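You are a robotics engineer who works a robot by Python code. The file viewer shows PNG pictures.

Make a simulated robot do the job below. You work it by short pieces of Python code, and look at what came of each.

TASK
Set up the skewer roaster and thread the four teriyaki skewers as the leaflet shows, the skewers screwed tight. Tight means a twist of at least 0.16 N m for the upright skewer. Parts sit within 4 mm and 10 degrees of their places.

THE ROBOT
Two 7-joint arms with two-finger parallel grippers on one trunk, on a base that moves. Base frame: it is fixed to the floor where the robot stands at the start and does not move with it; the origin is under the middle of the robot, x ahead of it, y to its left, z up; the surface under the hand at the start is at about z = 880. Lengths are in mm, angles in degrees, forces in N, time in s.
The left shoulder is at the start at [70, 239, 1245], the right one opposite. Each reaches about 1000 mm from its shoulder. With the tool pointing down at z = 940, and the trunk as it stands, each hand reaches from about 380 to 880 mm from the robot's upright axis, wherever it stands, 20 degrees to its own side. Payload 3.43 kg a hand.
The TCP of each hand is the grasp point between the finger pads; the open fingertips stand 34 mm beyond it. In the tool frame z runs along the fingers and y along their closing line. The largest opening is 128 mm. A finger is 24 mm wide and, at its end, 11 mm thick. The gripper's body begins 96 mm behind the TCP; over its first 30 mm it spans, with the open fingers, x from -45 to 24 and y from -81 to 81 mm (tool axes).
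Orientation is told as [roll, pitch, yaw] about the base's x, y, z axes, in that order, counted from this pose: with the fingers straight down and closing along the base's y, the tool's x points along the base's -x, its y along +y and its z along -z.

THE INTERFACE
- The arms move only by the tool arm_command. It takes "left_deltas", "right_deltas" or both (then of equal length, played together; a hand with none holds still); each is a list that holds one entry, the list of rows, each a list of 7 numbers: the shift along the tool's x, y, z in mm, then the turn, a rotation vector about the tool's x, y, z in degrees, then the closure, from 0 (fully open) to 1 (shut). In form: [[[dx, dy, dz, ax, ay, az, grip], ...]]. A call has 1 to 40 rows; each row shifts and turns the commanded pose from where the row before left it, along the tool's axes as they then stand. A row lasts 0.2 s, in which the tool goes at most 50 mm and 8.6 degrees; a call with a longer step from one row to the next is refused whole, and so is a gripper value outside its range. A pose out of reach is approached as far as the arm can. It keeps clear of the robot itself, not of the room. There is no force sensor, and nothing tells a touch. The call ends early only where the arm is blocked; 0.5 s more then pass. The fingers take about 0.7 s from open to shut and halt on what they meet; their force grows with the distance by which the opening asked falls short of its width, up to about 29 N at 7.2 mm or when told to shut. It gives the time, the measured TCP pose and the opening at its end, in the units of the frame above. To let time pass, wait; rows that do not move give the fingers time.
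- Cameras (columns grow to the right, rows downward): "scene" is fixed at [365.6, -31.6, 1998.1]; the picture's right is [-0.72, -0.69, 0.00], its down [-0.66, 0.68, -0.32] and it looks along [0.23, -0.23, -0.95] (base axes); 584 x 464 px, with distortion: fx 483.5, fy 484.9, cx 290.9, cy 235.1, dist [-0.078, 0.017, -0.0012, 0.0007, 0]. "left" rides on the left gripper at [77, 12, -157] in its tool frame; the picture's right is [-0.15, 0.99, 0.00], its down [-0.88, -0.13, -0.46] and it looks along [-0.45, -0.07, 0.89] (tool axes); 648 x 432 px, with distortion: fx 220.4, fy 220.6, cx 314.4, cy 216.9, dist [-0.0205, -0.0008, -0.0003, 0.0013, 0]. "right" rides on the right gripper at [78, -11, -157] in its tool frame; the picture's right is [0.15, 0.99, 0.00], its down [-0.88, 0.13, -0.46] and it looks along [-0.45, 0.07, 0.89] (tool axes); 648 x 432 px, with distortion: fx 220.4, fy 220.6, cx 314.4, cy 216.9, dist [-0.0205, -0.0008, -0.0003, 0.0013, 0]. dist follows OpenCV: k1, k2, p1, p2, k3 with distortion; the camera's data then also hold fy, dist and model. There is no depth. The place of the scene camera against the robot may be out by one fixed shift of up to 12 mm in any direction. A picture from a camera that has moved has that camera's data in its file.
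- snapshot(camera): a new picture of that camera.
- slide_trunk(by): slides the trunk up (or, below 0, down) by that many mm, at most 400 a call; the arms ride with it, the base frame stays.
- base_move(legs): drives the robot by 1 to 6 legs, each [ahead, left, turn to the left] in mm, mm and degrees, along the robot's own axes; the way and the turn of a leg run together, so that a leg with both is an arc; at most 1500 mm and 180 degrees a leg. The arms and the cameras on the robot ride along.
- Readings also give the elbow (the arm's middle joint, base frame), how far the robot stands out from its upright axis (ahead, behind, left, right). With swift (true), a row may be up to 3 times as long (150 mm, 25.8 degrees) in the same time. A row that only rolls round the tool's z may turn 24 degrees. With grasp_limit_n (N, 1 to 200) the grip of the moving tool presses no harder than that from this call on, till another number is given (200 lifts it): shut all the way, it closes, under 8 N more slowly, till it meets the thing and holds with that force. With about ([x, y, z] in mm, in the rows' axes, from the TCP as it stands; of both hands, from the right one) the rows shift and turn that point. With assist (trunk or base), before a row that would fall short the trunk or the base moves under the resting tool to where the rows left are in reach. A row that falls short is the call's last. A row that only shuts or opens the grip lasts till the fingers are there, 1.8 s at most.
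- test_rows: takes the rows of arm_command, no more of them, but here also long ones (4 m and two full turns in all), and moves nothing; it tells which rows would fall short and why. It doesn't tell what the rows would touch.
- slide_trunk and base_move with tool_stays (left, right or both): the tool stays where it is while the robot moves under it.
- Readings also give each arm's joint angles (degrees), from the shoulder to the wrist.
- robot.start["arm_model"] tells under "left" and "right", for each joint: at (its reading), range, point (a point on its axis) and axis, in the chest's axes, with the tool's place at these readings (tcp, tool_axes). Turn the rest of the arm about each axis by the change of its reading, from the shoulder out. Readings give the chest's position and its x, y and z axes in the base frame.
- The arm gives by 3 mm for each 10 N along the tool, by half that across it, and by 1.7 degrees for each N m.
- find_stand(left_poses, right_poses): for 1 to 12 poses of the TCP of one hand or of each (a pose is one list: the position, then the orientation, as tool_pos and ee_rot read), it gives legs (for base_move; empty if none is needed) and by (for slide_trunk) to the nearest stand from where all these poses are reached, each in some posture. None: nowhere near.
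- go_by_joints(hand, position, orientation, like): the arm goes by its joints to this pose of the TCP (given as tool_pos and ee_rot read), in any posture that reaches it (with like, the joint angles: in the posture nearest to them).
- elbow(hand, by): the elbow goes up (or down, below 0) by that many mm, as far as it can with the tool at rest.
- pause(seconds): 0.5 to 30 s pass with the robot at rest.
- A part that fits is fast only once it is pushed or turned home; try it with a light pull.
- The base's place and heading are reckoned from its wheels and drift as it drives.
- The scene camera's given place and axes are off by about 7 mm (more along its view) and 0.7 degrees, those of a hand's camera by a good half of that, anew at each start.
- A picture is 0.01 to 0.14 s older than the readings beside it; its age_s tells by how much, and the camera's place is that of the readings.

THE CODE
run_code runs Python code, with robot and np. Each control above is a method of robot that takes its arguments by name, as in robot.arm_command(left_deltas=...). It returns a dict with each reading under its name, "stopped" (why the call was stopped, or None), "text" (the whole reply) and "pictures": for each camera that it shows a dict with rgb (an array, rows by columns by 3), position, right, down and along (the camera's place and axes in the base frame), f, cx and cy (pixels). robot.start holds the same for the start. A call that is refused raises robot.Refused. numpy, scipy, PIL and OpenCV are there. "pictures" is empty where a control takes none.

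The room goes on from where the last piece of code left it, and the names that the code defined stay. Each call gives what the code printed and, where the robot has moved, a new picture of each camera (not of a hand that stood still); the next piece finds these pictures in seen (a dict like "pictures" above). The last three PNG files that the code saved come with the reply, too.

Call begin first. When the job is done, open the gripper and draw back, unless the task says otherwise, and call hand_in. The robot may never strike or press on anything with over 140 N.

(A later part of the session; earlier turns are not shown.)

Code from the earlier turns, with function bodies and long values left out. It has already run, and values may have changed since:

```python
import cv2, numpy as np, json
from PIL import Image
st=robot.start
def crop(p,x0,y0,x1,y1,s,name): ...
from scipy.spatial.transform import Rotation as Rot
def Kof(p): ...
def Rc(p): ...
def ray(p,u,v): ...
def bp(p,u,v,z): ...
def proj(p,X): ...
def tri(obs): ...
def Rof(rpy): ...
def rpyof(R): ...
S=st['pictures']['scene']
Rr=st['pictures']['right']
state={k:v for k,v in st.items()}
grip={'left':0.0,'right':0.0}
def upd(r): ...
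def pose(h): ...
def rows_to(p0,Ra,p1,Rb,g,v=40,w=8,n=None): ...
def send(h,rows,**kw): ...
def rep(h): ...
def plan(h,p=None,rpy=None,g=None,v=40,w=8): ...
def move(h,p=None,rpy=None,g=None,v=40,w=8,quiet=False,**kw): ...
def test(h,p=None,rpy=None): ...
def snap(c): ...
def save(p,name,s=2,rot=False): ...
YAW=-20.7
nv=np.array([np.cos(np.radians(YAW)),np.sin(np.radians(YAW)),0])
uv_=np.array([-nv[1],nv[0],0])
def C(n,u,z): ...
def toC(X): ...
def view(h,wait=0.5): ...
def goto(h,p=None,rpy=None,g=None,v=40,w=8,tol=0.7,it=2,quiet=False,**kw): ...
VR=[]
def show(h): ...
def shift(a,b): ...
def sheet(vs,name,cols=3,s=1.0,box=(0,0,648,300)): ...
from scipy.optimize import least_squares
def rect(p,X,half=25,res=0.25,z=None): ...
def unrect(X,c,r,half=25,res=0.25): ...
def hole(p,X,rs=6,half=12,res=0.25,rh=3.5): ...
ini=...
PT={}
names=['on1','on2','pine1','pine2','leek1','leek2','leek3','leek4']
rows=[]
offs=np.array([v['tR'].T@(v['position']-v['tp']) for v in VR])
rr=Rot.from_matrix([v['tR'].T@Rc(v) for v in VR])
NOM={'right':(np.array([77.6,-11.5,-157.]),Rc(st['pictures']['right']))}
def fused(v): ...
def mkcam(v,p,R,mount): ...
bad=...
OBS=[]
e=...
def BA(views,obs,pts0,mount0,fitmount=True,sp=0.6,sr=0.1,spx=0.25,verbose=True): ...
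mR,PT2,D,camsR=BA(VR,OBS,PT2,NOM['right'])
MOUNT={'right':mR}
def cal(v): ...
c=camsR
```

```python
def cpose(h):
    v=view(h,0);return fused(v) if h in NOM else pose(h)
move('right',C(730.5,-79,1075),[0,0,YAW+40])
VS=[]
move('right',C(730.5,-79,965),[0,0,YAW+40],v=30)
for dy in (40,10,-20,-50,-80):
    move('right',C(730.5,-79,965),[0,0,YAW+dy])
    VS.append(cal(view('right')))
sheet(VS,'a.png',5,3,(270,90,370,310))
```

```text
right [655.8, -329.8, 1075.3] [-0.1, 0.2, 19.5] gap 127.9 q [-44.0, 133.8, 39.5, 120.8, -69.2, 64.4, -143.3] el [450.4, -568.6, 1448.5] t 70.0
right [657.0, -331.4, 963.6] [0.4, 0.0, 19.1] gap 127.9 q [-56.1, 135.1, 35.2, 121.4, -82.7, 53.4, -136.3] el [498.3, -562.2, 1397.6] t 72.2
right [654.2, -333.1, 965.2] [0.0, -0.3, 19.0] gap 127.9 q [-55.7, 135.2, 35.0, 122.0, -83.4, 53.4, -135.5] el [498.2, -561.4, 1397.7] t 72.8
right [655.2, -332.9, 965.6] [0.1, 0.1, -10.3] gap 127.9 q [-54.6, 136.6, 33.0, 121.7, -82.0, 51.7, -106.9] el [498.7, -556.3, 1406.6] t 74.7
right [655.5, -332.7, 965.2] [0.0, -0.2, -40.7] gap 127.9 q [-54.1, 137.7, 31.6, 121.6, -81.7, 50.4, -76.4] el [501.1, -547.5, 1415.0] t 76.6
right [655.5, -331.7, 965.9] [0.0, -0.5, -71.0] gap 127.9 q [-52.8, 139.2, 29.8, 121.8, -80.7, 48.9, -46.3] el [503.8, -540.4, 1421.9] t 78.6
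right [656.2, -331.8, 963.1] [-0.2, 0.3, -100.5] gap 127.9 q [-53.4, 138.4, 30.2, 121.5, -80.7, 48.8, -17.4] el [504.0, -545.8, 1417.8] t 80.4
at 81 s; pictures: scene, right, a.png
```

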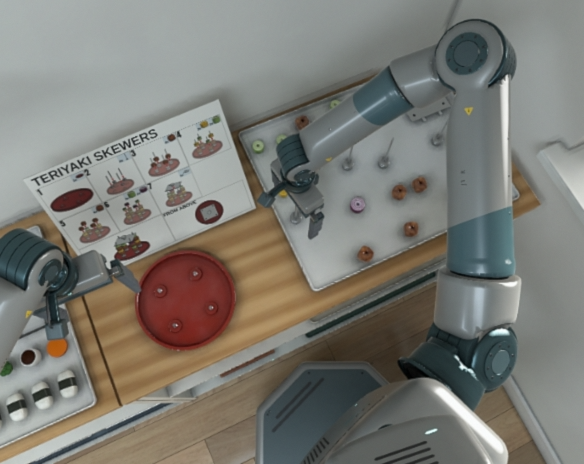

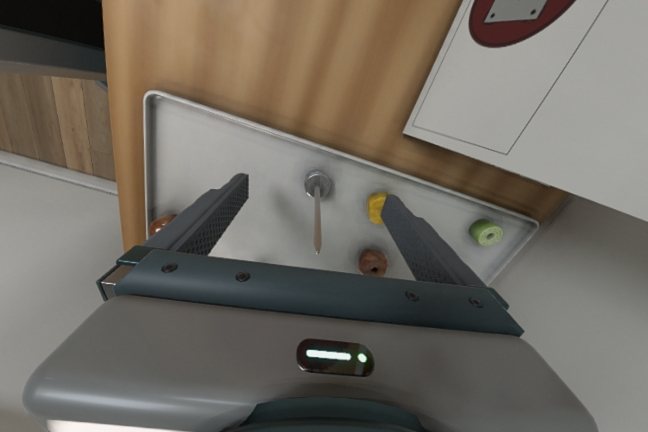

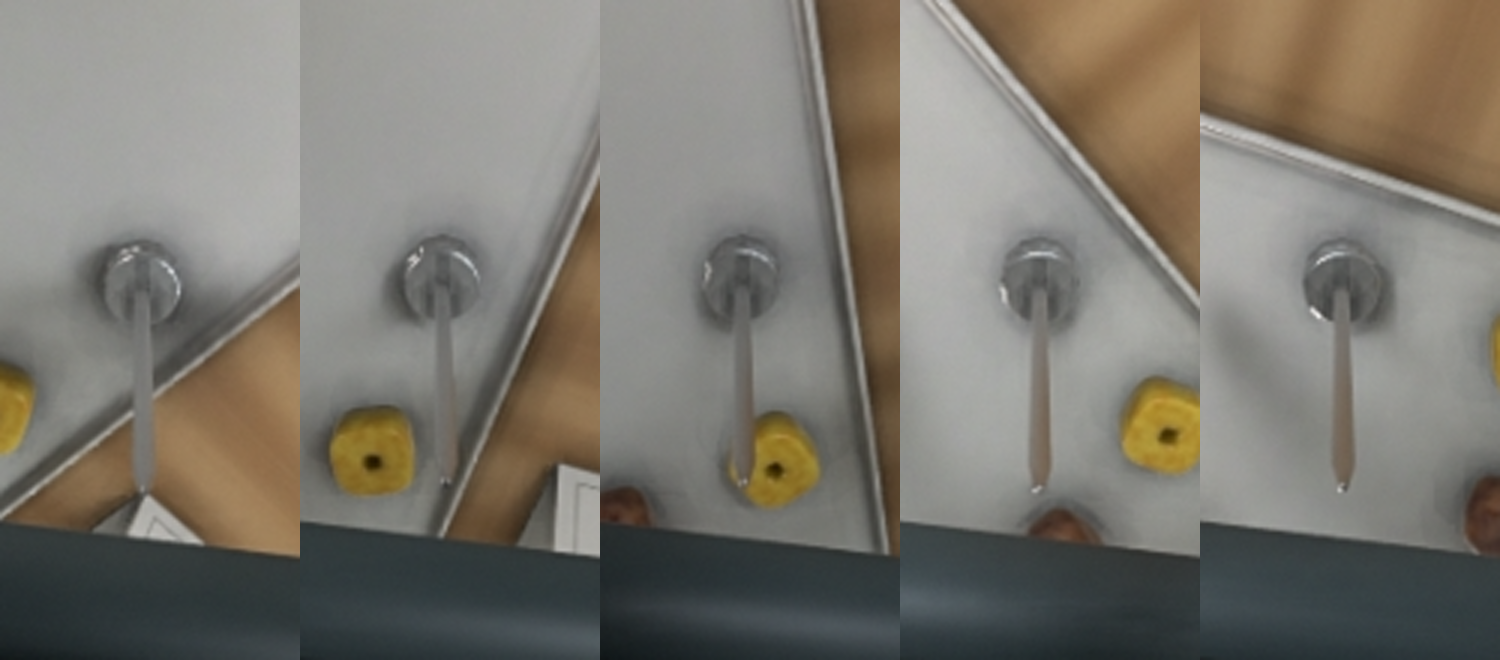

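```python
def circ(X,r,n=48): a=np.linspace(0,2*np.pi,n);return np.array(X)+r*np.stack([np.cos(a),np.sin(a),0*a],1)
def ov(p,X,half=25,s=8,curves=(),pts=(),gain=1.0):
    u,v=proj(p,X)[0];x0,y0=int(round(u))-half,int(round(v))-half
    M=np.array([[s,0,-x0*s+(s-1)/2],[0,s,-y0*s+(s-1)/2]],float)
    im=cv2.warpAffine(p['rgb'],M,(2*half*s,2*half*s),flags=cv2.INTER_CUBIC)
    if gain!=1: im=np.clip(im*gain,0,255).astype(np.uint8)
    cols=[(255,0,0),(0,255,0),(0,128,255),(255,255,0),(255,0,255),(0,255,255)]
    for i,cv in enumerate(curves):
        q=proj(p,cv)*s+M[:,2]
        for a in q: cv2.circle(im,(int(round(a[0])),int(round(a[1]))),1,cols[i%6],-1)
    for i,P in enumerate(pts):
        a=proj(p,P)[0]*s+M[:,2];cv2.drawMarker(im,(int(round(a[0])),int(round(a[1]))),cols[i%6],cv2.MARKER_CROSS,9,1)
    return im
def tile(ims,name,cols=4):
    ims=list(ims)
    while len(ims)%cols and len(ims)>cols: ims.append(np.zeros_like(ims[0]))
    Image.fromarray(np.vstack([np.hstack(ims[i:i+cols]) for i in range(0,len(ims),cols)])).save(name)
tips=[(270+147/3,90+497/3),(270+146/3,90+487/3),(270+143/3,90+490/3),(270+139/3,90+494/3),(270+140/3,90+494/3)]
X,e=tri([(v,t[0]-.33,t[1]-.33) for v,t in zip(VS,tips)]);print(toC(X),np.round(e,2))
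SK={1:X,2:C(809.9,-257.6,1018),3:C(776.45,-345.27,1018),4:C(777.9,-502.3,1018)}
def at(X,z): return np.array([X[0],X[1],z],float)
ims=[ov(p,at(SK[k],888),22,9,[circ(at(SK[k],892),14),circ(at(SK[k],882),14)],[at(SK[k],892)],1.5) for p,k in [(VS[0],1),(VS[2],1),(VS[4],1),(c[10],1),(c[7],4),(c[7],3),(c[7],2),(c[8],2),(c[0],4),(c[9],3),(c[10],3),(c[12],4)]]
tile(ims,'a.png')
```

```text
[ 730.32  -78.67 1020.88] [1.07 0.55 0.29 0.75 0.33]
at 81 s; pictures: a.png
```

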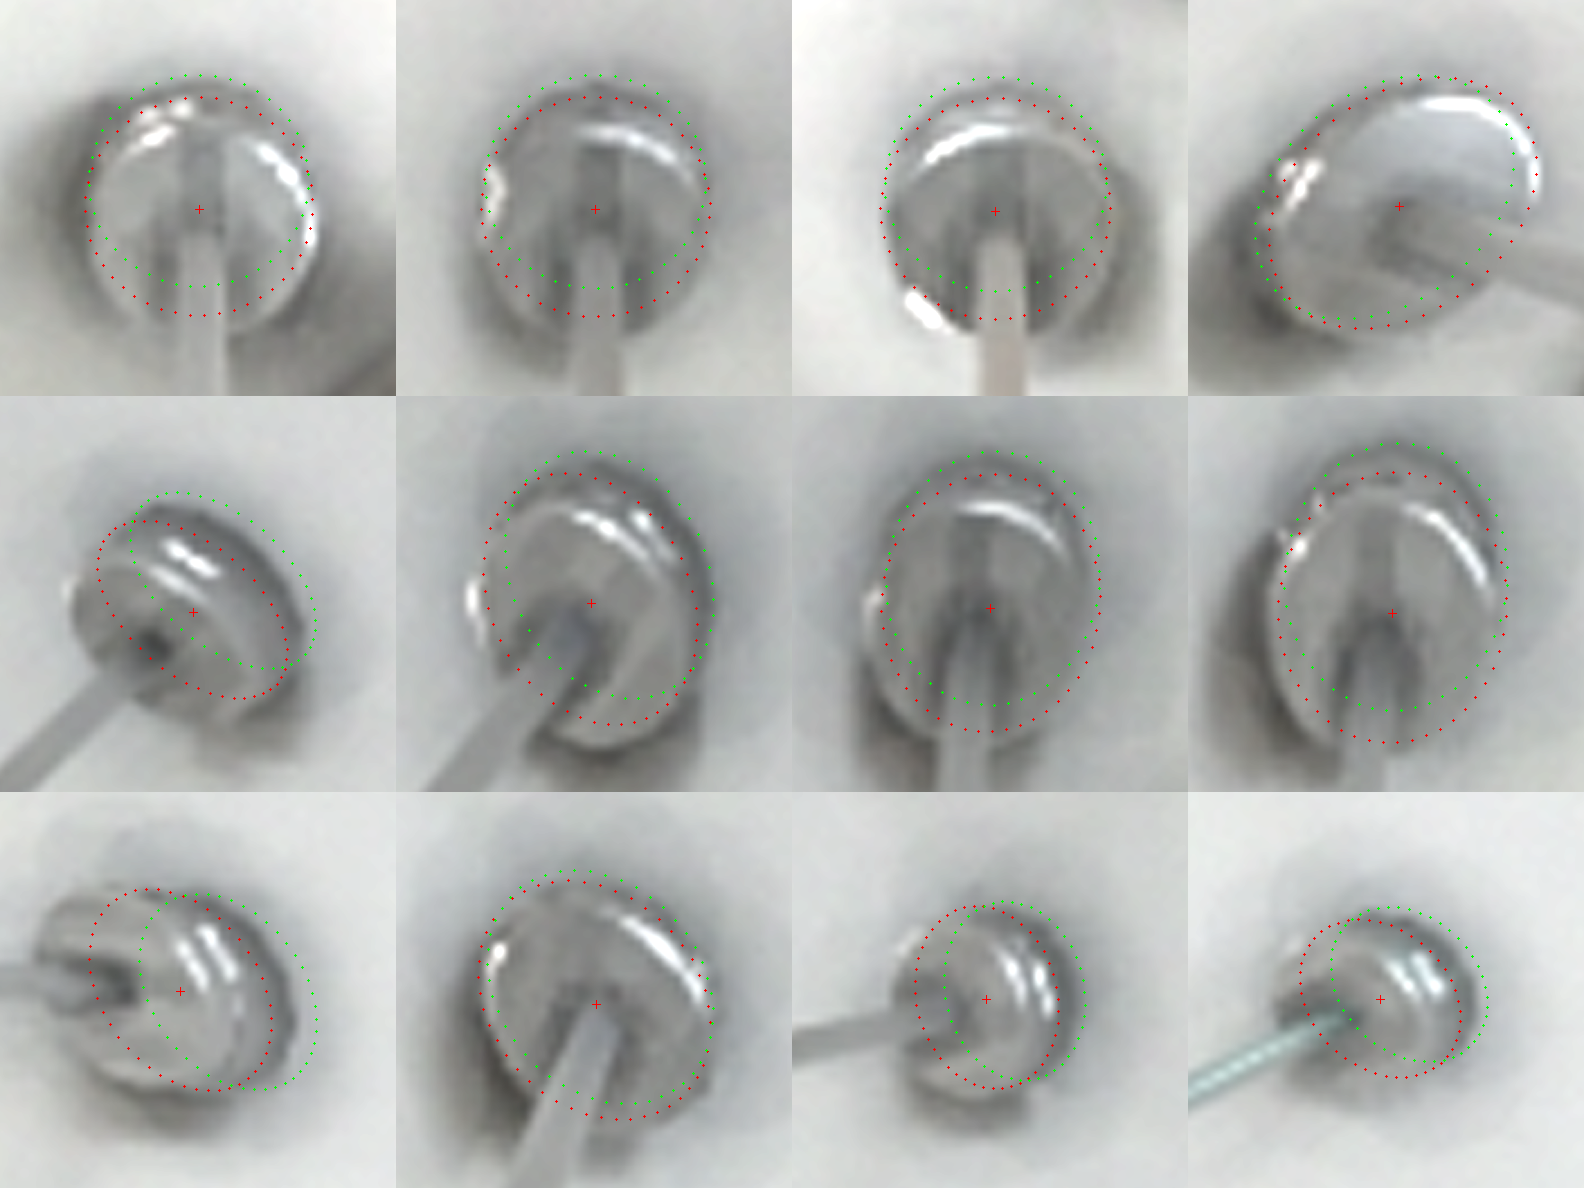

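```python
move('right',C(730.5,-79,1080),None,v=30)
move('right',C(680,-20,1080),[0,0,YAW])
r=upd(robot.elbow(hand='right',by=-100));print(r['stopped']);rep('right')
move('left',C(560,560,1150),[0,0,YAW])
test('right',C(680,236,1000),[0,0,YAW])
```

```text
right [653.9, -332.0, 1079.5] [-0.2, 0.3, -100.4] gap 127.9 q [-40.4, 135.9, 34.5, 121.0, -66.5, 60.8, -25.6] el [448.2, -557.5, 1469.1] t 82.4
right [630.8, -259.3, 1081.3] [-0.2, 0.2, -21.1] gap 127.9 q [-48.5, 138.6, 49.0, 125.9, -70.1, 65.2, -89.9] el [487.1, -536.7, 1449.2] t 84.9
None
right [630.9, -259.4, 1081.4] [-0.1, 0.2, -21.1] gap 127.9 q [-66.1, 131.6, 72.9, 125.9, -76.6, 81.9, -84.6] el [505.8, -572.7, 1360.6] t 86.2
left [722.8, 324.6, 1149.9] [-0.2, 0.0, -20.7] gap 128.1 q [106.3, 56.5, -89.6, 102.7, -78.1, 101.4, -153.4] el [470.6, 543.5, 1313.2] t 88.8
right hand would fall short: row 3, 4, 5, 6, 7 (row 3: joint 1, 2 at its end (1 is at the shoulder); short by 17.0 mm and 0.0 degrees; another posture of the arm reaches the last pose; with assist the robot looks for a place from which the rows are in reach)
at 89 s; pictures: scene, right, left
```

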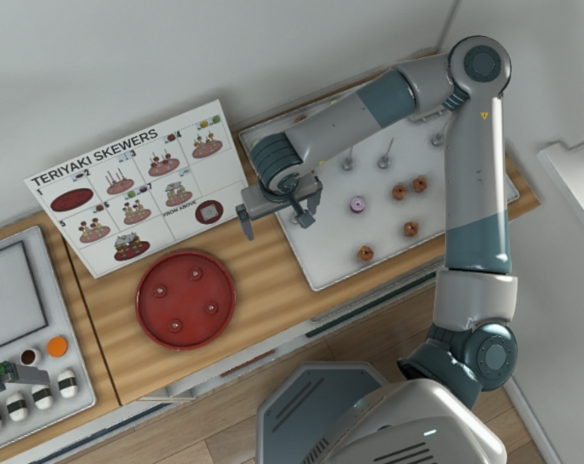

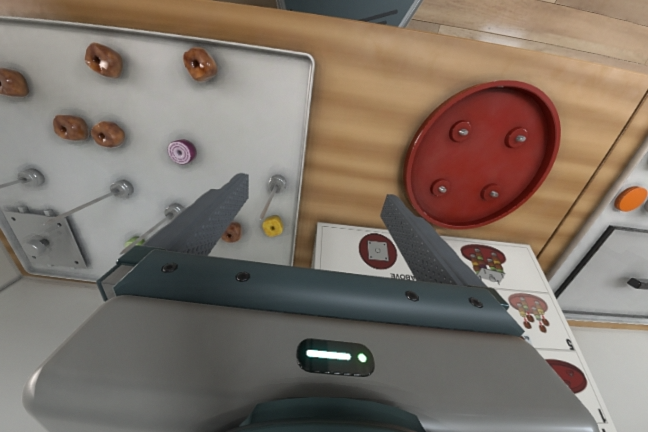

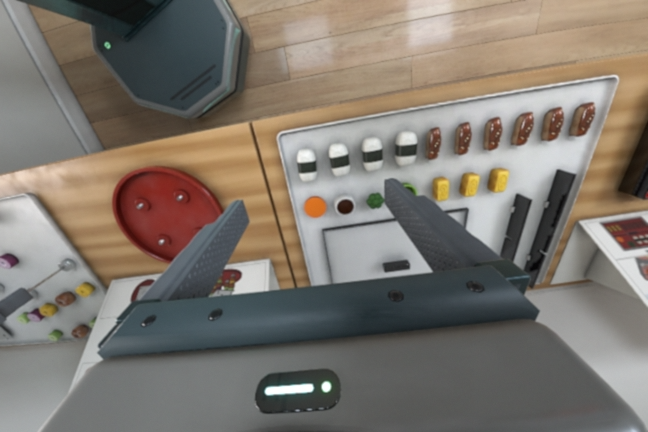

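```python
AM=st['arm_model']
def fk(h,q,chest=None):
    m=AM[h];T=np.eye(4);pts=[]
    for i in range(7):
        a=np.array(m['axis'][i]);a=a/np.linalg.norm(a);p=np.array(m['point'][i])
        pts.append((T@np.r_[p,1])[:3])
        Ri=Rot.from_rotvec(a*np.radians(q[i]-m['at'][i])).as_matrix();Ti=np.eye(4);Ti[:3,:3]=Ri;Ti[:3,3]=p-Ri@p
        T=T@Ti
    cp=np.array(state['chest position'] if chest is None else chest);ca=np.array(state['chest axes']).T
    tcp=cp+ca@(T@np.r_[m['tcp'],1])[:3];R=ca@T[:3,:3]@np.array(m['tool_axes']).T
    return tcp,R,cp+np.array(pts)@ca.T
t,R,pts=fk('right',state['right_joint angles']);print(t,rpyof(R),pts[3])
def ik(h,p,rpy,q0,ez=None):
    Rt=Rof(rpy);rg=np.array(AM[h]['range'])
    def f(q):
        t,R,pts=fk(h,q)
        r=[t-p,np.degrees(Rot.from_matrix(Rt.T@R).as_rotvec())*5,(q-np.array(q0))*0.003]
        if ez is not None: r.append([(pts[3][2]-ez)*0.05])
        return np.concatenate(r)
    s=least_squares(f,np.clip(q0,rg[:,0]+1,rg[:,1]-1),bounds=(rg[:,0],rg[:,1]));t,R,pts=fk(h,s.x)
    return s.x,np.linalg.norm(t-p),toC(pts[3])
for n,u,z in [(680,-20,1080),(700,281,930),(610,281,930),(610,190,1080),(575,-190,925),(614,-525,925),(972,-303,925),(900,-530,950),(944,-71,925),(778,-502,925)]:
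    print(n,u,z,*ik('right',C(n,u,z),[0,0,YAW],[110,45,-100,120,-76,82,-85],1330))
print('wall corner',toC(bp(c[0],82.5,232.5,880)),toC(bp(c[8],1401-1296,745-600,880)))
print('counter corner',toC(bp(c[1],55,237,880)))
print('box',toC(tri([(c[1],38,301),(S,552,143)])[0]),tri([(c[1],38,301),(S,552,143)])[1],toC(tri([(Rr,52,70),(S,538,155)])[0]))
```

```text
[ 626.37 -257.59 1083.52] [ -0.17  -0.   -21.05] [ 504.8  -569.97 1358.48]
680 -20 1080 [108.16  49.38 -99.8  125.41 -78.03  86.47 -84.56] 1.2262692726306414e-05 [ 680.12 -357.87 1330.01]
700 281 930 [ 104.54    1.78 -124.25   84.93  -69.68   58.95  -86.23] 0.00021177455590485402 [ 688.79  -14.55 1329.94]
610 281 930 [ 104.25    0.6  -119.44   97.66  -77.95   59.7   -69.17] 0.00013553201423476766 [ 684.73   -5.16 1329.96]
610 190 1080 [102.65  18.47 -92.76 112.5  -78.44  86.51 -65.81] 5.4256372735927196e-05 [ 718.67 -129.92 1330.01]
575 -190 925 [ 121.68   70.83 -147.    144.   -103.55   66.1   -88.79] 15.627214206966997 [ 581.34 -496.6  1300.4 ]
614 -525 925 [  55.07  114.92  -84.94  114.53  -87.55   59.65 -159.63] 0.0001388258068182132 [ 329.65 -595.72 1329.89]
972 -303 925 [ 109.25   50.14 -147.     63.3   -56.25   60.69 -161.46] 0.0336101432714458 [ 676.59 -373.37 1309.95]
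900 -530 950 [  86.56   78.61  -95.15   64.27  -88.17   81.35 -172.  ] 8.17750584286296 [ 556.46 -521.93 1231.13]
944 -71 925 [ 107.96   33.27 -142.14   72.94  -58.56   57.04 -136.16] 0.0004585773664545013 [ 714.3  -252.92 1329.85]
778 -502 925 [  -7.98  104.41  -23.93   91.86  -74.22   58.41 -163.97] 0.0011883019887235886 [ 489.26 -552.24 1329.78]
wall corner [1037.49 -654.02  880.  ] [1032.83 -651.3   880.  ]
counter corner [ 519.1  -661.52  880.  ]
box [ 597.   -707.48  985.05] [np.float64(15.782667384167242), np.float64(15.782667384167114)] [ 612.61 -690.14  951.24]
at 89 s; pictures: none, as the robot has not moved
```

```python
mi=dict(m3=(427.5,44.5),m6=(320,36),m7=(136,37),m8=(194,55),m4=(294,121),m5=(252.5,111))
for k,(u,v) in mi.items(): PT2[k]=bp(c[12],u,v,910)
PT2['m1']=at(PT['m1'],910);PT2['m2']=at(PT['m2'],910)
MEAT=['m1','m2','m3','m4','m5','m6','m7','m8']
for k in MEAT:
    X=PT2[k]
    for it in range(2):
        ob=[]
        for v in camsR+VS:
            h=hole(v,X,rs=6 if it==0 else 2.5)
            if h is None or h[1]<12: continue
            col=rect(v,h[2],10,1).reshape(-1,3).mean(0)
            if col[0]<1.35*col[2]: continue
            ob.append((v,*h[0]))
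        X,e=tri(ob)
        ob=[o for o,x in zip(ob,e) if x<2];X,e=tri(ob)
    PT2[k]=X;print(k,toC(X),np.round(e,1))
tile([rect(c[i],PT2[k],28,0.2) for k,i in [('m1',2),('m2',2),('m3',12),('m4',0),('m5',0),('m6',12),('m7',11),('m8',11),('pine1',1),('pine2',3),('m1',5),('m2',0)]],'a.png')
def fk0(h,q):
    m=AM[h];T=np.eye(4);pts=[]
    for i in range(7):
        a=np.array(m['axis'][i]);a=a/np.linalg.norm(a);p=np.array(m['point'][i])
        pts.append(T[:3,:3]@p+T[:3,3])
        Ri=cv2.Rodrigues(a*np.radians(q[i]-m['at'][i]))[0];Ti=np.eye(4);Ti[:3,:3]=Ri;Ti[:3,3]=p-Ri@p
        T=T@Ti
    return T[:3,:3]@m['tcp']+T[:3,3],T[:3,:3]@np.array(m['tool_axes']).T,np.array(pts)
def best(X,nb,ub,hd,zc):
    Rb=Rot.from_euler('z',hd+YAW,degrees=True).as_matrix();cp=C(nb,ub,zc)
    lo=np.array([-56,-15,-137,12,-150,-105]);hi=np.array([160,84,137,137,150,105])
    def f(q):
        t,R,pts=fk0('right',np.r_[q,0]);t=cp+Rb@t;el=toC(cp+Rb@pts[3])
        return np.r_[t-X,R[:2,2]*300,max(0,-500-el[1]),(q-np.array([90,40,-90,90,-80,80]))*0.002]
    s=least_squares(f,[90,40,-90,90,-80,80],bounds=(lo,hi),max_nfev=40)
    return np.linalg.norm(s.fun[:6])
T=dict(dFL=C(610,281,930),dBL=C(700,281,1090),m3=at(PT2['m3'],925),m6=at(PT2['m6'],925),m7=at(PT2['m7'],925),m8=at(PT2['m8'],925),m5=at(PT2['m5'],925),sk4=at(SK[4],925),leek3=at(PT2['leek3'],925),leek4=at(PT2['leek4'],925),m1=at(PT2['m1'],925),cap=C(905,-530,950))
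print(list(T))
for nb,ub,hd,zc in [(150,20,20,1245),(150,20,0,1245),(150,120,20,1245),(150,100,0,1245),(150,-60,0,1245),(150,20,0,1400),(150,20,-20,1245),(150,-60,-20,1245),(150,20,0,1120),(50,20,0,1245)]:
    print(nb,ub,hd,zc,[int(best(X,nb,ub,hd,zc)) for X in T.values()])
```

```text
m1 [ 961.96 -201.82  908.51] [0.5 0.6 0.9 1.9 0.4 0.3 0.4 0.8 0.5 0.5]
m2 [ 833.76 -156.26  908.38] [0.5 1.  0.9 0.7 0.3 1.2 0.5 0.2 0.5 0.8 0.3 0.6 0.4 0.1]
m3 [ 578.29 -190.94  908.36] [0.7 1.  1.4 1.  0.5 0.8 1.1 0.2]
m4 [ 685.95 -339.82  908.52] [0.2 0.2 0.3 0.3 0.5 0.5 0.8 0.6 0.3 0.6 1. ]
m5 [ 683.56 -395.25  909.62] [0.2 0.1 0.3 0.3 0.5 0.6 0.9 0.7 0.7 0.9]
m6 [ 588.07 -321.28  906.88] [0.4 0.9 0.4 0.2 0.7 1.1]
Traceback (most recent call last):
  File "code21", line 17, in <module>
    ob=[o for o,x in zip(ob,e) if x<2];X,e=tri(ob)
                                           ~~~^^^^
  File "code2", line 23, in tri
    X=np.linalg.solve(A,b)
numpy.linalg.LinAlgError: Singular matrix
at 89 s; pictures: none, as the robot has not moved
```

```python
print(toC(PT2['m7']),toC(PT2['m8']))
tile([rect(c[i],PT2[k],28,0.2) for k,i in [('m1',2),('m2',2),('m3',12),('m4',0),('m5',0),('m6',12),('m7',11),('m8',11),('pine1',1),('pine2',3),('m1',5),('m2',0)]],'a.png')
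def fk0(h,q):
    m=AM[h];T=np.eye(4);pts=[]
    for i in range(7):
        a=np.array(m['axis'][i]);a=a/np.linalg.norm(a);p=np.array(m['point'][i])
        pts.append(T[:3,:3]@p+T[:3,3])
        Ri=cv2.Rodrigues(a*np.radians(q[i]-m['at'][i]))[0];Ti=np.eye(4);Ti[:3,:3]=Ri;Ti[:3,3]=p-Ri@p
        T=T@Ti
    return T[:3,:3]@m['tcp']+T[:3,3],T[:3,:3]@np.array(m['tool_axes']).T,np.array(pts)
def best(X,nb,ub,hd,zc):
    Rb=Rot.from_euler('z',hd+YAW,degrees=True).as_matrix();cp=C(nb,ub,zc)
    lo=np.array([-56,-15,-137,12,-150,-105]);hi=np.array([160,84,137,137,150,105])
    def f(q):
        t,R,pts=fk0('right',np.r_[q,0]);t=cp+Rb@t;el=toC(cp+Rb@pts[3])
        return np.r_[t-X,(R[:,2]-[0,0,-1])*300,max(0,-500-el[1]),(q-np.array([90,40,-90,90,-80,80]))*0.002]
    s=least_squares(f,[90,40,-90,90,-80,80],bounds=(lo,hi),max_nfev=40)
    return np.linalg.norm(s.fun[:7])
T=dict(dFL=C(610,281,930),dBL=C(700,281,1090),m3=at(PT2['m3'],925),m6=at(PT2['m6'],925),m7=at(PT2['m7'],925),m8=at(PT2['m8'],925),m5=at(PT2['m5'],925),sk4=at(SK[4],925),leek3=at(PT2['leek3'],925),leek4=at(PT2['leek4'],925),m1=at(PT2['m1'],925),cap=C(905,-530,950))
print(list(T))
for nb,ub,hd,zc in [(150,20,20,1245),(150,20,0,1245),(150,120,20,1245),(150,100,0,1245),(150,-60,0,1245),(150,20,0,1400),(150,20,-20,1245),(150,-60,-20,1245),(150,20,0,1120),(50,20,0,1245)]:
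    print(nb,ub,hd,zc,[int(best(X,nb,ub,hd,zc)) for X in T.values()])
```

```text
[ 620.51 -537.9   910.  ] [ 630.27 -468.66  910.  ]
['dFL', 'dBL', 'm3', 'm6', 'm7', 'm8', 'm5', 'sk4', 'leek3', 'leek4', 'm1', 'cap']
150 20 20 1245 [0, 0, 42, 80, 165, 140, 83, 64, 0, 0, 0, 0]
150 20 0 1245 [13, 21, 0, 53, 117, 99, 54, 37, 0, 0, 0, 0]
150 120 20 1245 [0, 0, 45, 126, 141, 150, 102, 36, 0, 0, 0, 0]
150 100 0 1245 [0, 0, 0, 30, 54, 47, 15, 0, 9, 0, 0, 21]
150 -60 0 1245 [76, 83, 0, 54, 160, 128, 75, 76, 0, 0, 0, 7]
150 20 0 1400 [17, 21, 0, 36, 93, 76, 33, 14, 24, 0, 13, 15]
150 20 -20 1245 [136, 150, 0, 12, 74, 54, 8, 0, 64, 5, 54, 52]
150 -60 -20 1245 [198, 212, 0, 19, 114, 84, 32, 28, 61, 0, 64, 32]
150 20 0 1120 [13, 29, 0, 55, 120, 102, 57, 40, 0, 0, 0, 0]
50 20 0 1245 [23, 49, 0, 23, 71, 55, 11, 0, 76, 17, 65, 65]
at 89 s; pictures: a.png
```

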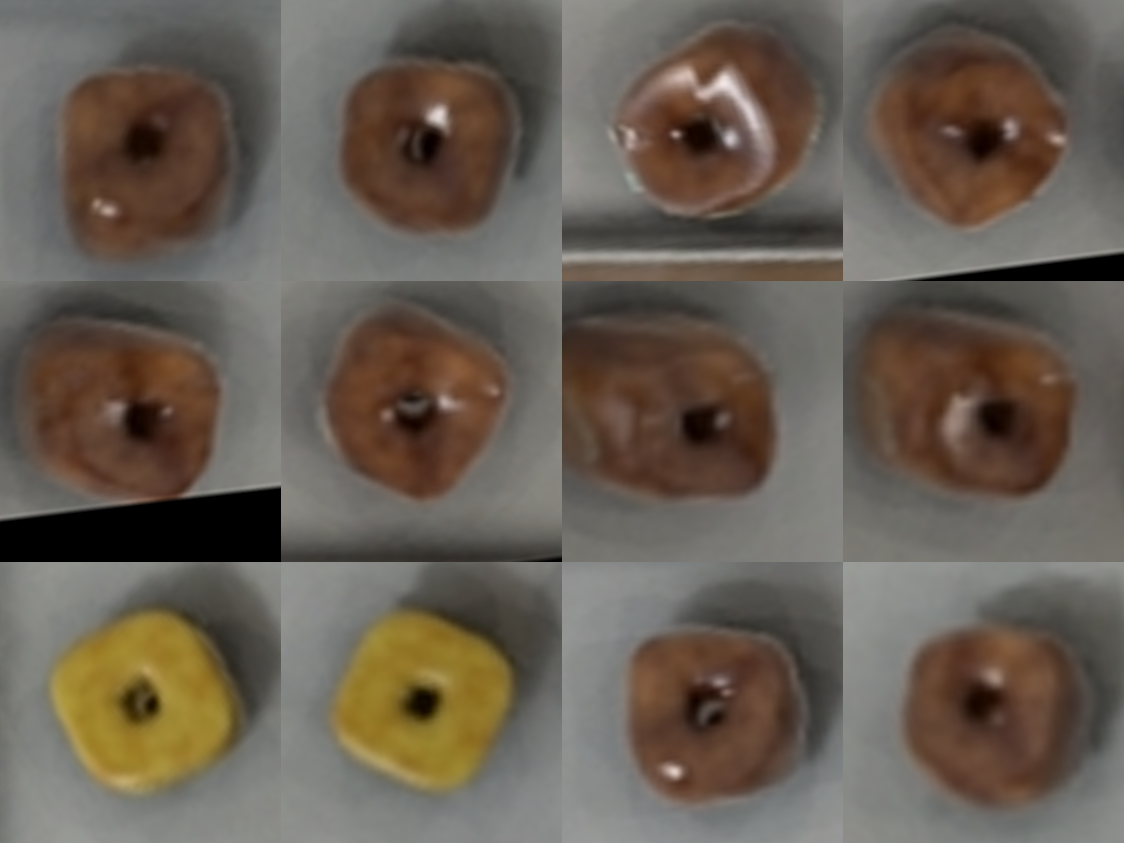

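```python
move('right',C(640,-20,1200),[0,0,YAW])
def base_to(nb,ub,hd,**kw):
    x,y,h=state['robot x, y, heading'];tg=C(nb,ub,0)
    d=tg[:2]-np.array([x,y]);a=np.radians(h);loc=np.array([[np.cos(a),np.sin(a)],[-np.sin(a),np.cos(a)]])@d
    dh=hd+YAW-h
    legs=[[float(loc[0]),float(loc[1]),0.0]]
    if abs(dh)>1: legs.append([0,0,float(dh)])
    r=upd(robot.base_move(legs=legs,**kw));print(r['stopped'],state['robot x, y, heading'],toC(state['robot x, y, heading'][:2]+[0]),state['stands out'])
base_to(145,200,0)
rep('right');rep('left');print(toC(state['right_tool_pos']),toC(state['left_tool_pos']))
```

```text
right [588.8, -244.8, 1200.5] [0.4, 0.1, -20.6] gap 127.9 q [-45.1, 134.2, 68.3, 126.1, -58.6, 82.6, -87.0] el [457.1, -558.4, 1461.0] t 90.8
None [208.7, 142.3, -20.8] [144.93 206.88   0.  ] [628.0, 299.0, 655.0, 603.0]
right [546.6, -215.1, 1200.5] [0.1, -0.1, -41.6] gap 127.9 q [-45.0, 134.3, 68.2, 126.3, -58.7, 82.6, -86.7] el [310.9, -463.5, 1465.5] t 93.6
left [874.5, 270.5, 1149.2] [-0.1, 0.0, -41.5] gap 128.1 q [106.0, 56.6, -89.8, 102.9, -78.3, 101.0, -153.3] el [716.3, 564.2, 1317.4] t 93.6
[ 587.35   -8.   1200.5 ] [ 722.43  562.15 1149.2 ]
at 94 s; pictures: scene, right, left
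```

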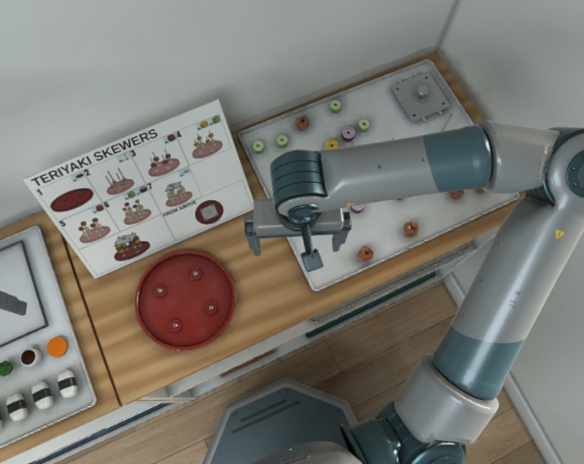

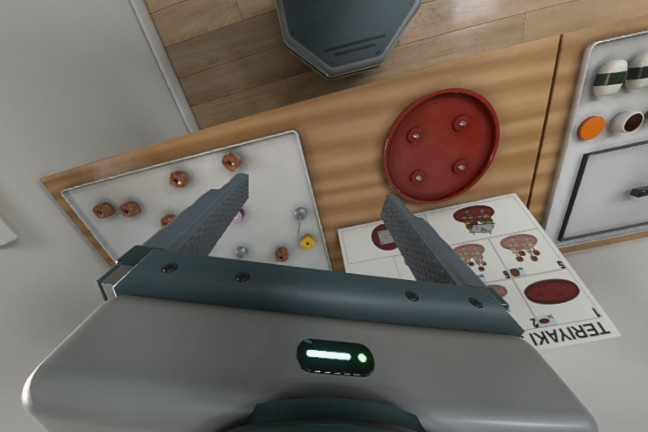

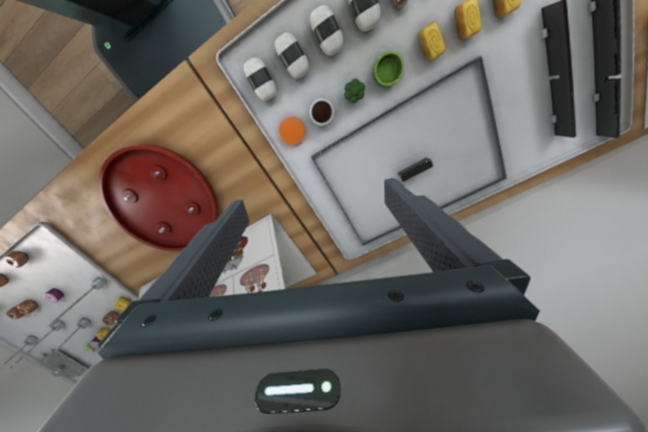

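```python
q0=np.array(state['right_joint angles'])
tg=C(660,-20,1200)
q1,e,el=ik('right',tg,[0,0,YAW],[100,50,-85,120,-70,90,-120],1370);print(q1,e,el)
for s in np.linspace(0,1,9):
    t,R,pts=fk('right',q0+(q1-q0)*s);print(round(s,2),toC(t),rpyof(R),toC(pts[3]))
```

```text
[ 112.86   45.97  -89.11  113.19  -68.3    99.25 -110.94] 1.3013622085285734e-05 [ 513.61 -317.59 1369.99]
0.0 [ 582.82   -5.78 1200.97] [  0.07  -0.4  -41.54] [ 453.19 -317.35 1463.06]
0.12 [ 585.66 -121.13 1233.16] [  2.42  -4.74 -56.29] [ 346.19 -376.53 1466.63]
0.25 [ 564.87 -206.66 1233.71] [  8.59  -2.59 -66.91] [ 263.06 -422.35 1418.03]
0.38 [ 551.91 -245.38 1203.23] [ 15.38   3.76 -70.27] [ 227.16 -451.15 1338.48]
0.5 [ 563.68 -233.81 1164.86] [ 21.44  10.11 -65.51] [ 246.92 -460.56 1258.98]
0.62 [ 593.92 -182.74 1142.74] [ 25.32  12.83 -54.54] [ 312.55 -449.96 1210.3 ]
0.75 [ 624.96 -113.72 1145.15] [ 24.16  10.84 -41.24] [ 399.25 -420.57 1212.86]
0.88 [ 646.11  -52.3  1165.86] [ 15.66   5.83 -29.21] [ 475.59 -375.18 1270.47]
1.0 [ 660.  -20. 1200.] [  0.   -0.  -20.7] [ 513.61 -317.59 1369.99]
at 94 s; pictures: none, as the robot has not moved
```

```python
try:
    r=upd(robot.go_by_joints(hand='right',position=tg.tolist(),orientation=[0,0,YAW],like=q1.tolist()));print(r['stopped']);rep('right')
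except robot.Refused as e: print('refused',e)
```

```text
None
right [610.2, -250.5, 1200.4] [-0.2, 0.1, -20.8] gap 127.9 q [111.0, 45.6, -85.9, 113.9, -68.6, 101.2, -109.1] el [371.0, -482.1, 1361.1] t 101.5
at 102 s; pictures: scene, right
```

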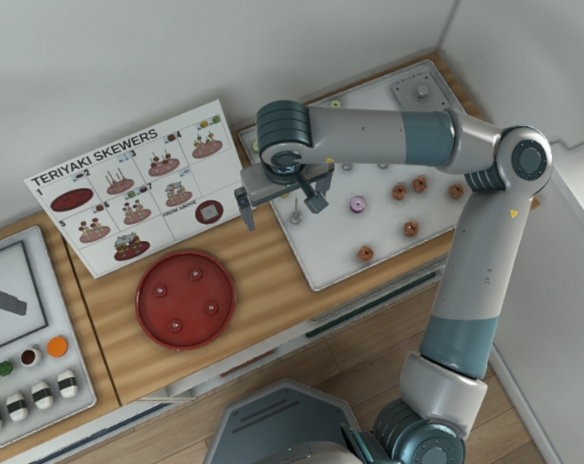

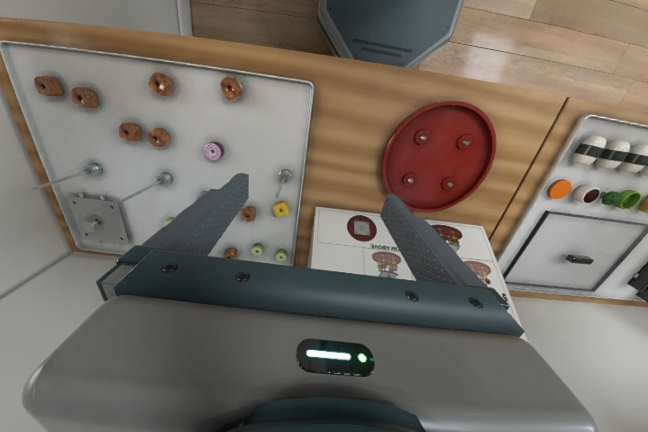

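```python
base_to(160,120,0)
VD=[]
for (n,u,z),rpy in [((680,150,1050),(0,0,YAW)),((680,236,970),(0,0,YAW)),((660,236,970),(0,0,YAW-90)),((640,236,970),(0,0,YAW-180)),((660,200,975),(0,0,YAW-120)),((690,200,985),(0,-30,YAW)),((700,200,985),(-15,-20,YAW+40))]:
    r=move('right',C(n,u,z),rpy)
    if r['stopped']: break
    VD.append(view('right'))
sheet(VD,'a.png')
```

```text
None [196.8, 48.2, -20.6] [167.06 114.65   0.  ] [628.0, 299.0, 654.0, 593.0]
right [689.7, -99.2, 1051.7] [-0.2, 0.2, -20.8] gap 127.9 q [98.9, 12.9, -93.4, 105.4, -82.1, 86.5, -88.0] el [546.1, -407.1, 1307.5] t 105.8
right [720.4, -19.6, 969.7] [0.1, 0.0, -20.8] gap 127.9 q [91.7, 1.3, -97.6, 95.3, -89.4, 82.1, -86.2] el [583.4, -330.7, 1250.7] t 107.5
right [698.8, -13.3, 968.4] [0.0, -0.1, -110.5] gap 127.9 q [92.0, 1.3, -98.3, 98.9, -89.6, 81.5, 7.1] el [584.8, -328.0, 1254.7] t 111.3
right [683.3, -3.9, 968.5] [-0.3, 0.1, 159.2] gap 127.9 q [93.1, 1.0, -99.2, 101.7, -89.2, 80.1, 100.5] el [583.3, -327.0, 1262.4] t 114.9
right [687.7, -46.8, 976.4] [0.0, 0.0, -140.7] gap 127.9 q [93.2, 6.1, -98.4, 103.5, -89.2, 81.4, 37.2] el [571.9, -362.5, 1267.2] t 117.6
right [716.8, -57.5, 985.2] [0.3, -30.1, -20.7] gap 127.9 q [105.1, 0.1, -113.0, 116.6, -114.6, 77.0, -57.6] el [577.4, -319.1, 1341.7] t 121.8
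right [724.6, -58.9, 984.7] [-15.3, -19.9, 19.4] gap 127.9 q [109.2, -0.1, -116.5, 113.0, -107.1, 67.8, -99.4] el [569.1, -312.2, 1370.0] t 123.9
at 124 s; pictures: scene, right, left, a.png
```

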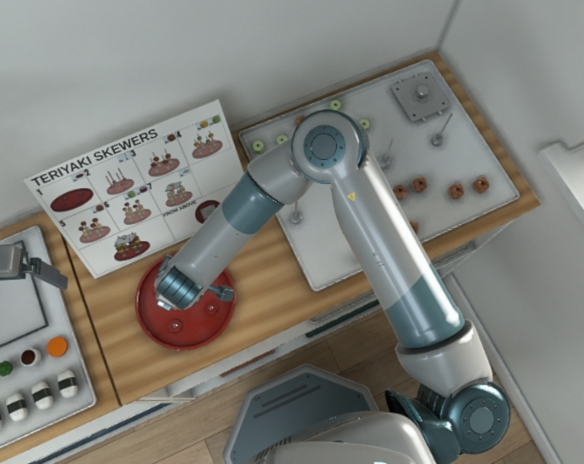

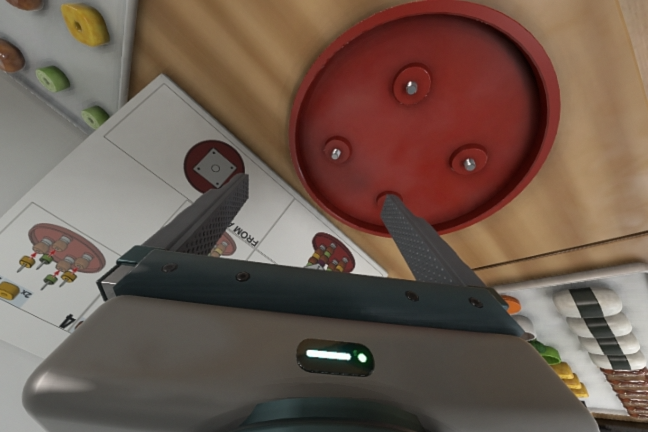

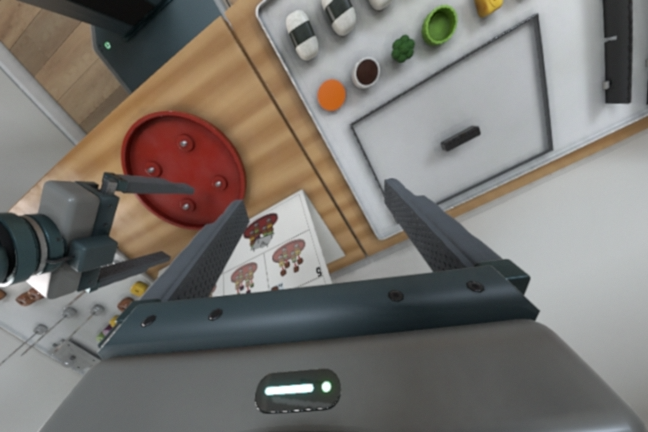

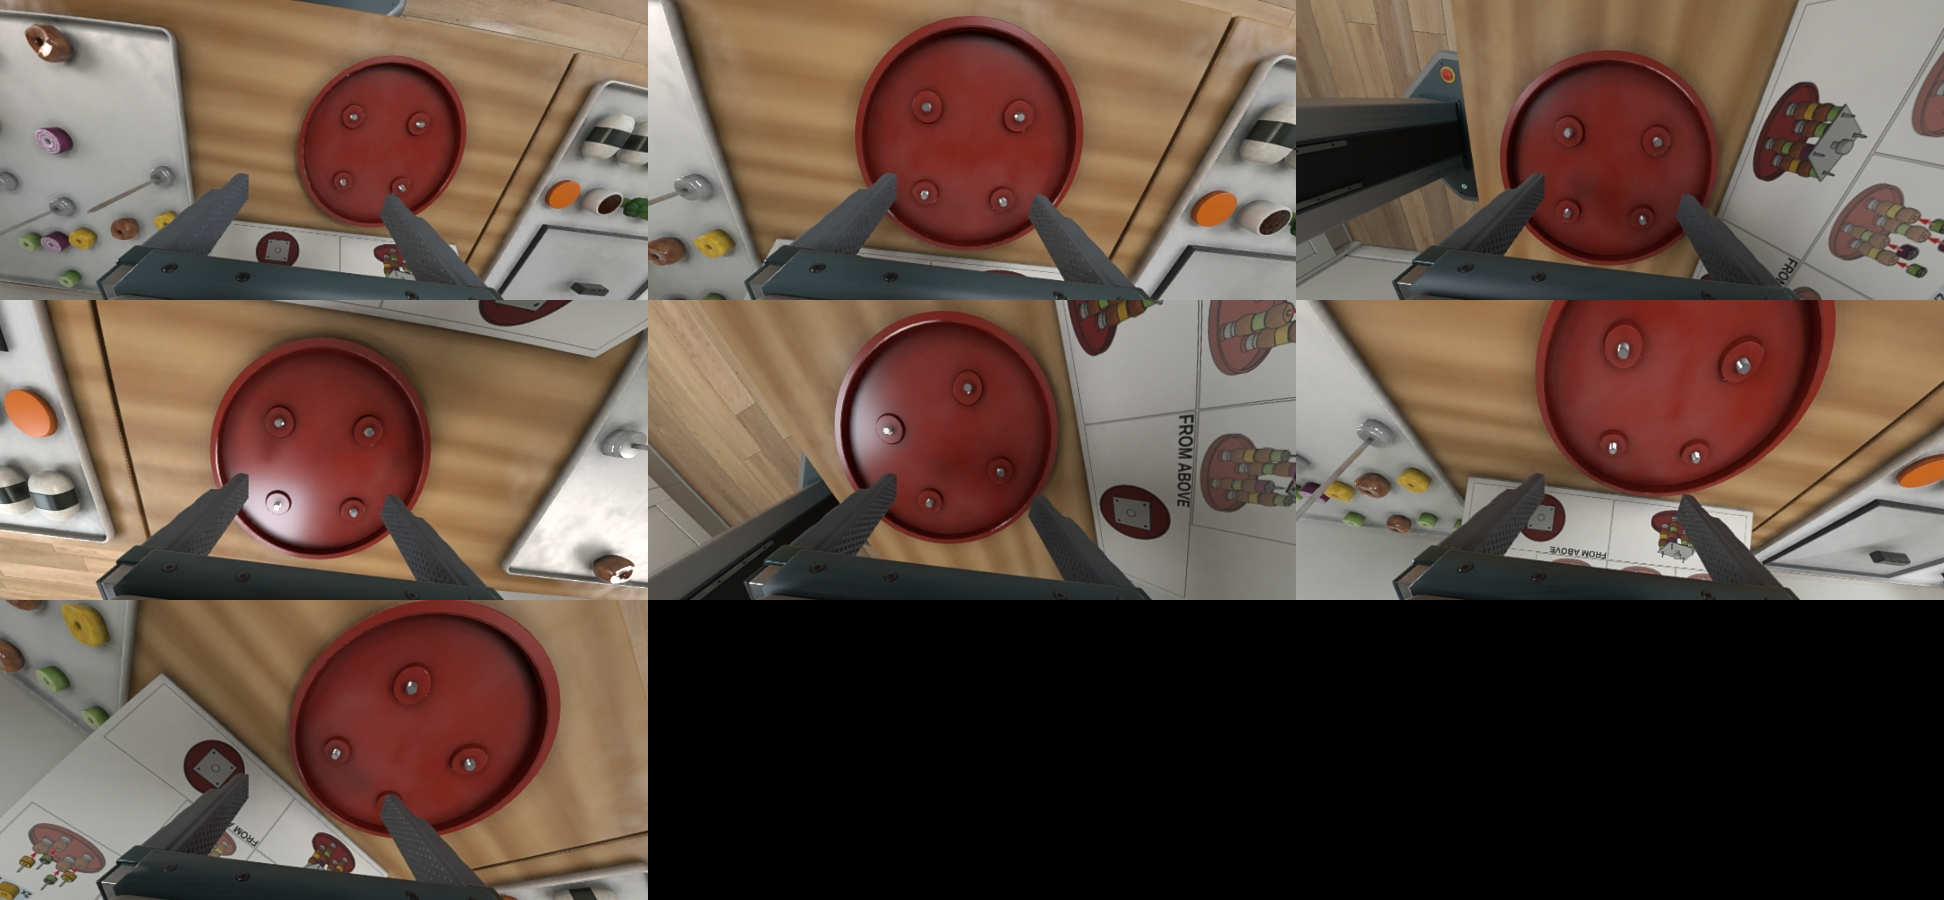

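```python
cd=[cal(v) for v in VD]
px=dict(FR=[(353.5,117),(926.5-648,107),(1567-1296,213),(353,512-300),(929-648,503-300),(1623-1296,351-300),(411,688-600)],
FL=[(420.5,124),(1020-648,117),(1567.5-1296,133),(277.5,504-300),(888-648,430-300),(1744-1296,367-300),(470.5,765-600)],
BL=[(403,188),(1003-648,202),(1657-1296,142),(279,423-300),(967.5-648,388-300),(1696-1296,457-300),None],
BR=[(343,183),(924.5-648,195),(1642-1296,220),(369,433-300),(1000-648,472-300),(1612.5-1296,448-300),(335,754-600)])
ST={}
for k in px:
    X,e=tri([(v,*p) for v,p in zip(cd,px[k]) if p]);ST[k]=X;print(k,toC(X),np.round(e,1))
ims=[ov(cd[i],ST[k],26,7,[circ(ST[k],4,16),circ(at(ST[k],892),15),circ(at(ST[k],886),15)],[],1.5) for k in ST for i in (1,2,3,5)]
tile(ims,'a.png')
```

```text
FR [611.58 190.13 898.5 ] [0.7 0.2 0.6 0.2 0.4 0.8 0.4]
FL [607.2  278.96 899.06] [1.1 0.3 0.8 1.9 0.7 1.6 1.2]
BL [695.36 283.33 899.89] [0.9 0.2 0.5 0.9 0.8 1.2]
BR [700.07 194.55 899.34] [0.9 0.2 0.2 1.2 0.4 0.7 0.5]
at 124 s; pictures: a.png
```

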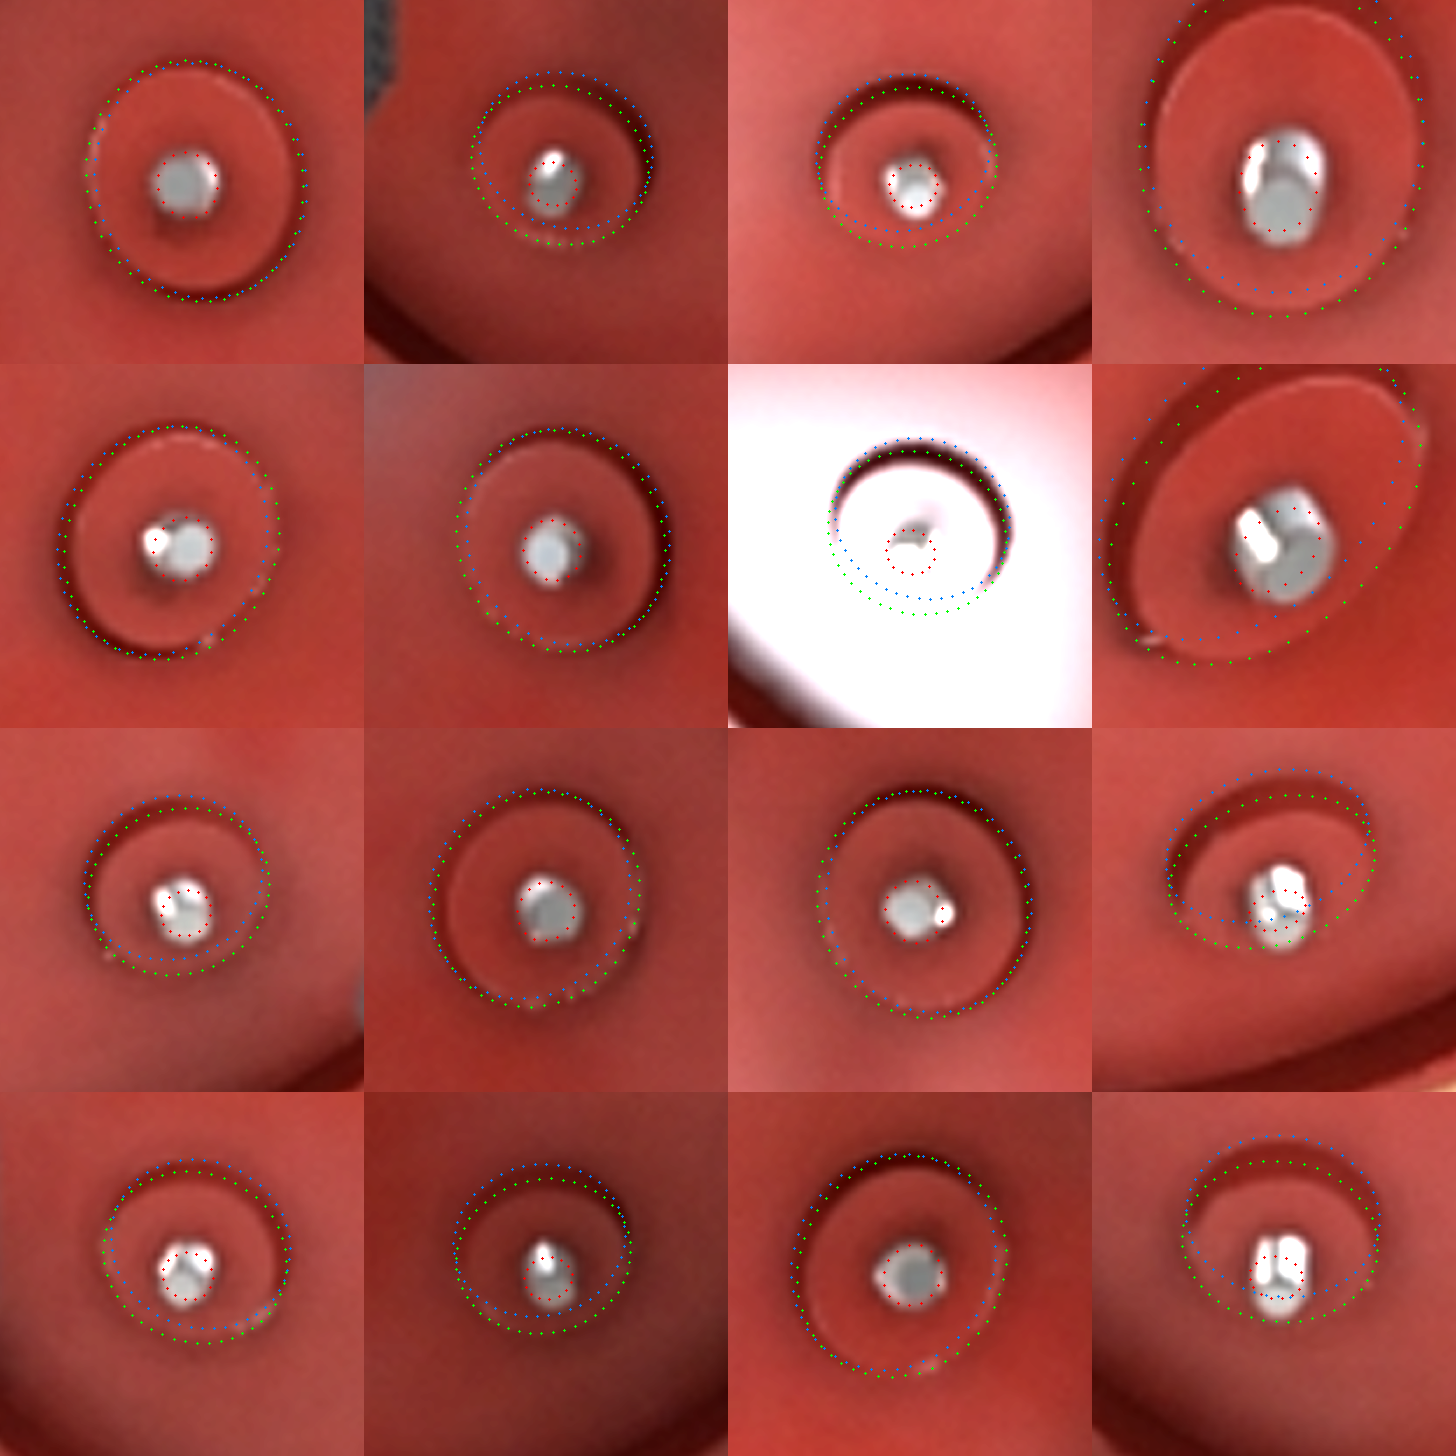

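```python
move('right',C(680,150,1080),[0,0,YAW])
move('right',C(830,-200,1080),[0,0,YAW])
def register(v,keys):
    ob=[]
    for k in keys:
        h=hole(v,PT2[k],rs=8)
        if h is not None and h[1]>25: ob.append((k,h[2]))
    return ob
VT=[view('right')]
for k,Y in register(cal(VT[0]),names): print(k,toC(Y-PT2[k]))
def setgrip(h,gap,n=1,**kw):
    g=float(np.clip(1-gap/128,0,1));grip[h]=g
    r=send(h,[[0,0,0,0,0,0,g]]*n,**kw);return r
setgrip('right',0);rep('right')
G0=cal(view('right'))
setgrip('right',45);rep('right')
G1=cal(view('right'))
def tp(v,x): return v['tp']+np.array(x,float)@v['tR'].T
def seg(a,b,n=12): return np.linspace(a,b,n)
tile([ov(G0,tp(G0,[0,0,10]),50,7,[tp(G0,seg([-12,0,34],[12,0,34])),tp(G0,seg([12,0,34],[12,0,-40])),tp(G0,seg([0,-11,34],[0,11,34]))],[],1.5),
ov(G1,tp(G1,[0,0,10]),50,7,[tp(G1,seg([-12,22.5,34],[12,22.5,34])),tp(G1,seg([-12,-22.5,34],[12,-22.5,34])),tp(G1,seg([12,22.5,34],[12,22.5,-40])),tp(G1,seg([12,-22.5,34],[12,-22.5,-40]))],[],1.5)],'a.png')
```

```text
right [688.6, -102.3, 1079.9] [0.3, 0.0, -20.5] gap 127.9 q [112.2, 12.1, -105.4, 105.4, -71.3, 74.4, -92.5] el [527.1, -396.3, 1394.4] t 126.2
right [704.7, -481.8, 1080.5] [-0.2, -0.1, -20.7] gap 127.9 q [110.3, 43.6, -111.0, 88.0, -75.4, 83.9, -139.0] el [372.5, -565.9, 1347.0] t 129.5
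on1 [1.5 1.  0. ]
on2 [1.5 1.  0. ]
pine1 [1.   1.25 0.  ]
pine2 [1.25 1.25 0.  ]
leek1 [1.   1.25 0.  ]
leek2 [1.25 1.25 0.  ]
leek3 [1.5 1.5 0. ]
leek4 [1.25 1.25 0.  ]
right [704.9, -481.6, 1080.1] [-0.1, 0.0, -20.9] gap 0.0 q [110.3, 43.5, -111.0, 87.8, -75.3, 84.0, -139.1] el [374.4, -565.1, 1344.5] t 130.9
right [704.2, -481.3, 1079.8] [-0.2, 0.0, -20.9] gap 45.4 q [110.2, 43.4, -110.9, 87.7, -75.3, 84.1, -139.1] el [371.7, -565.8, 1346.8] t 132.0
at 133 s; pictures: scene, right, a.png
```

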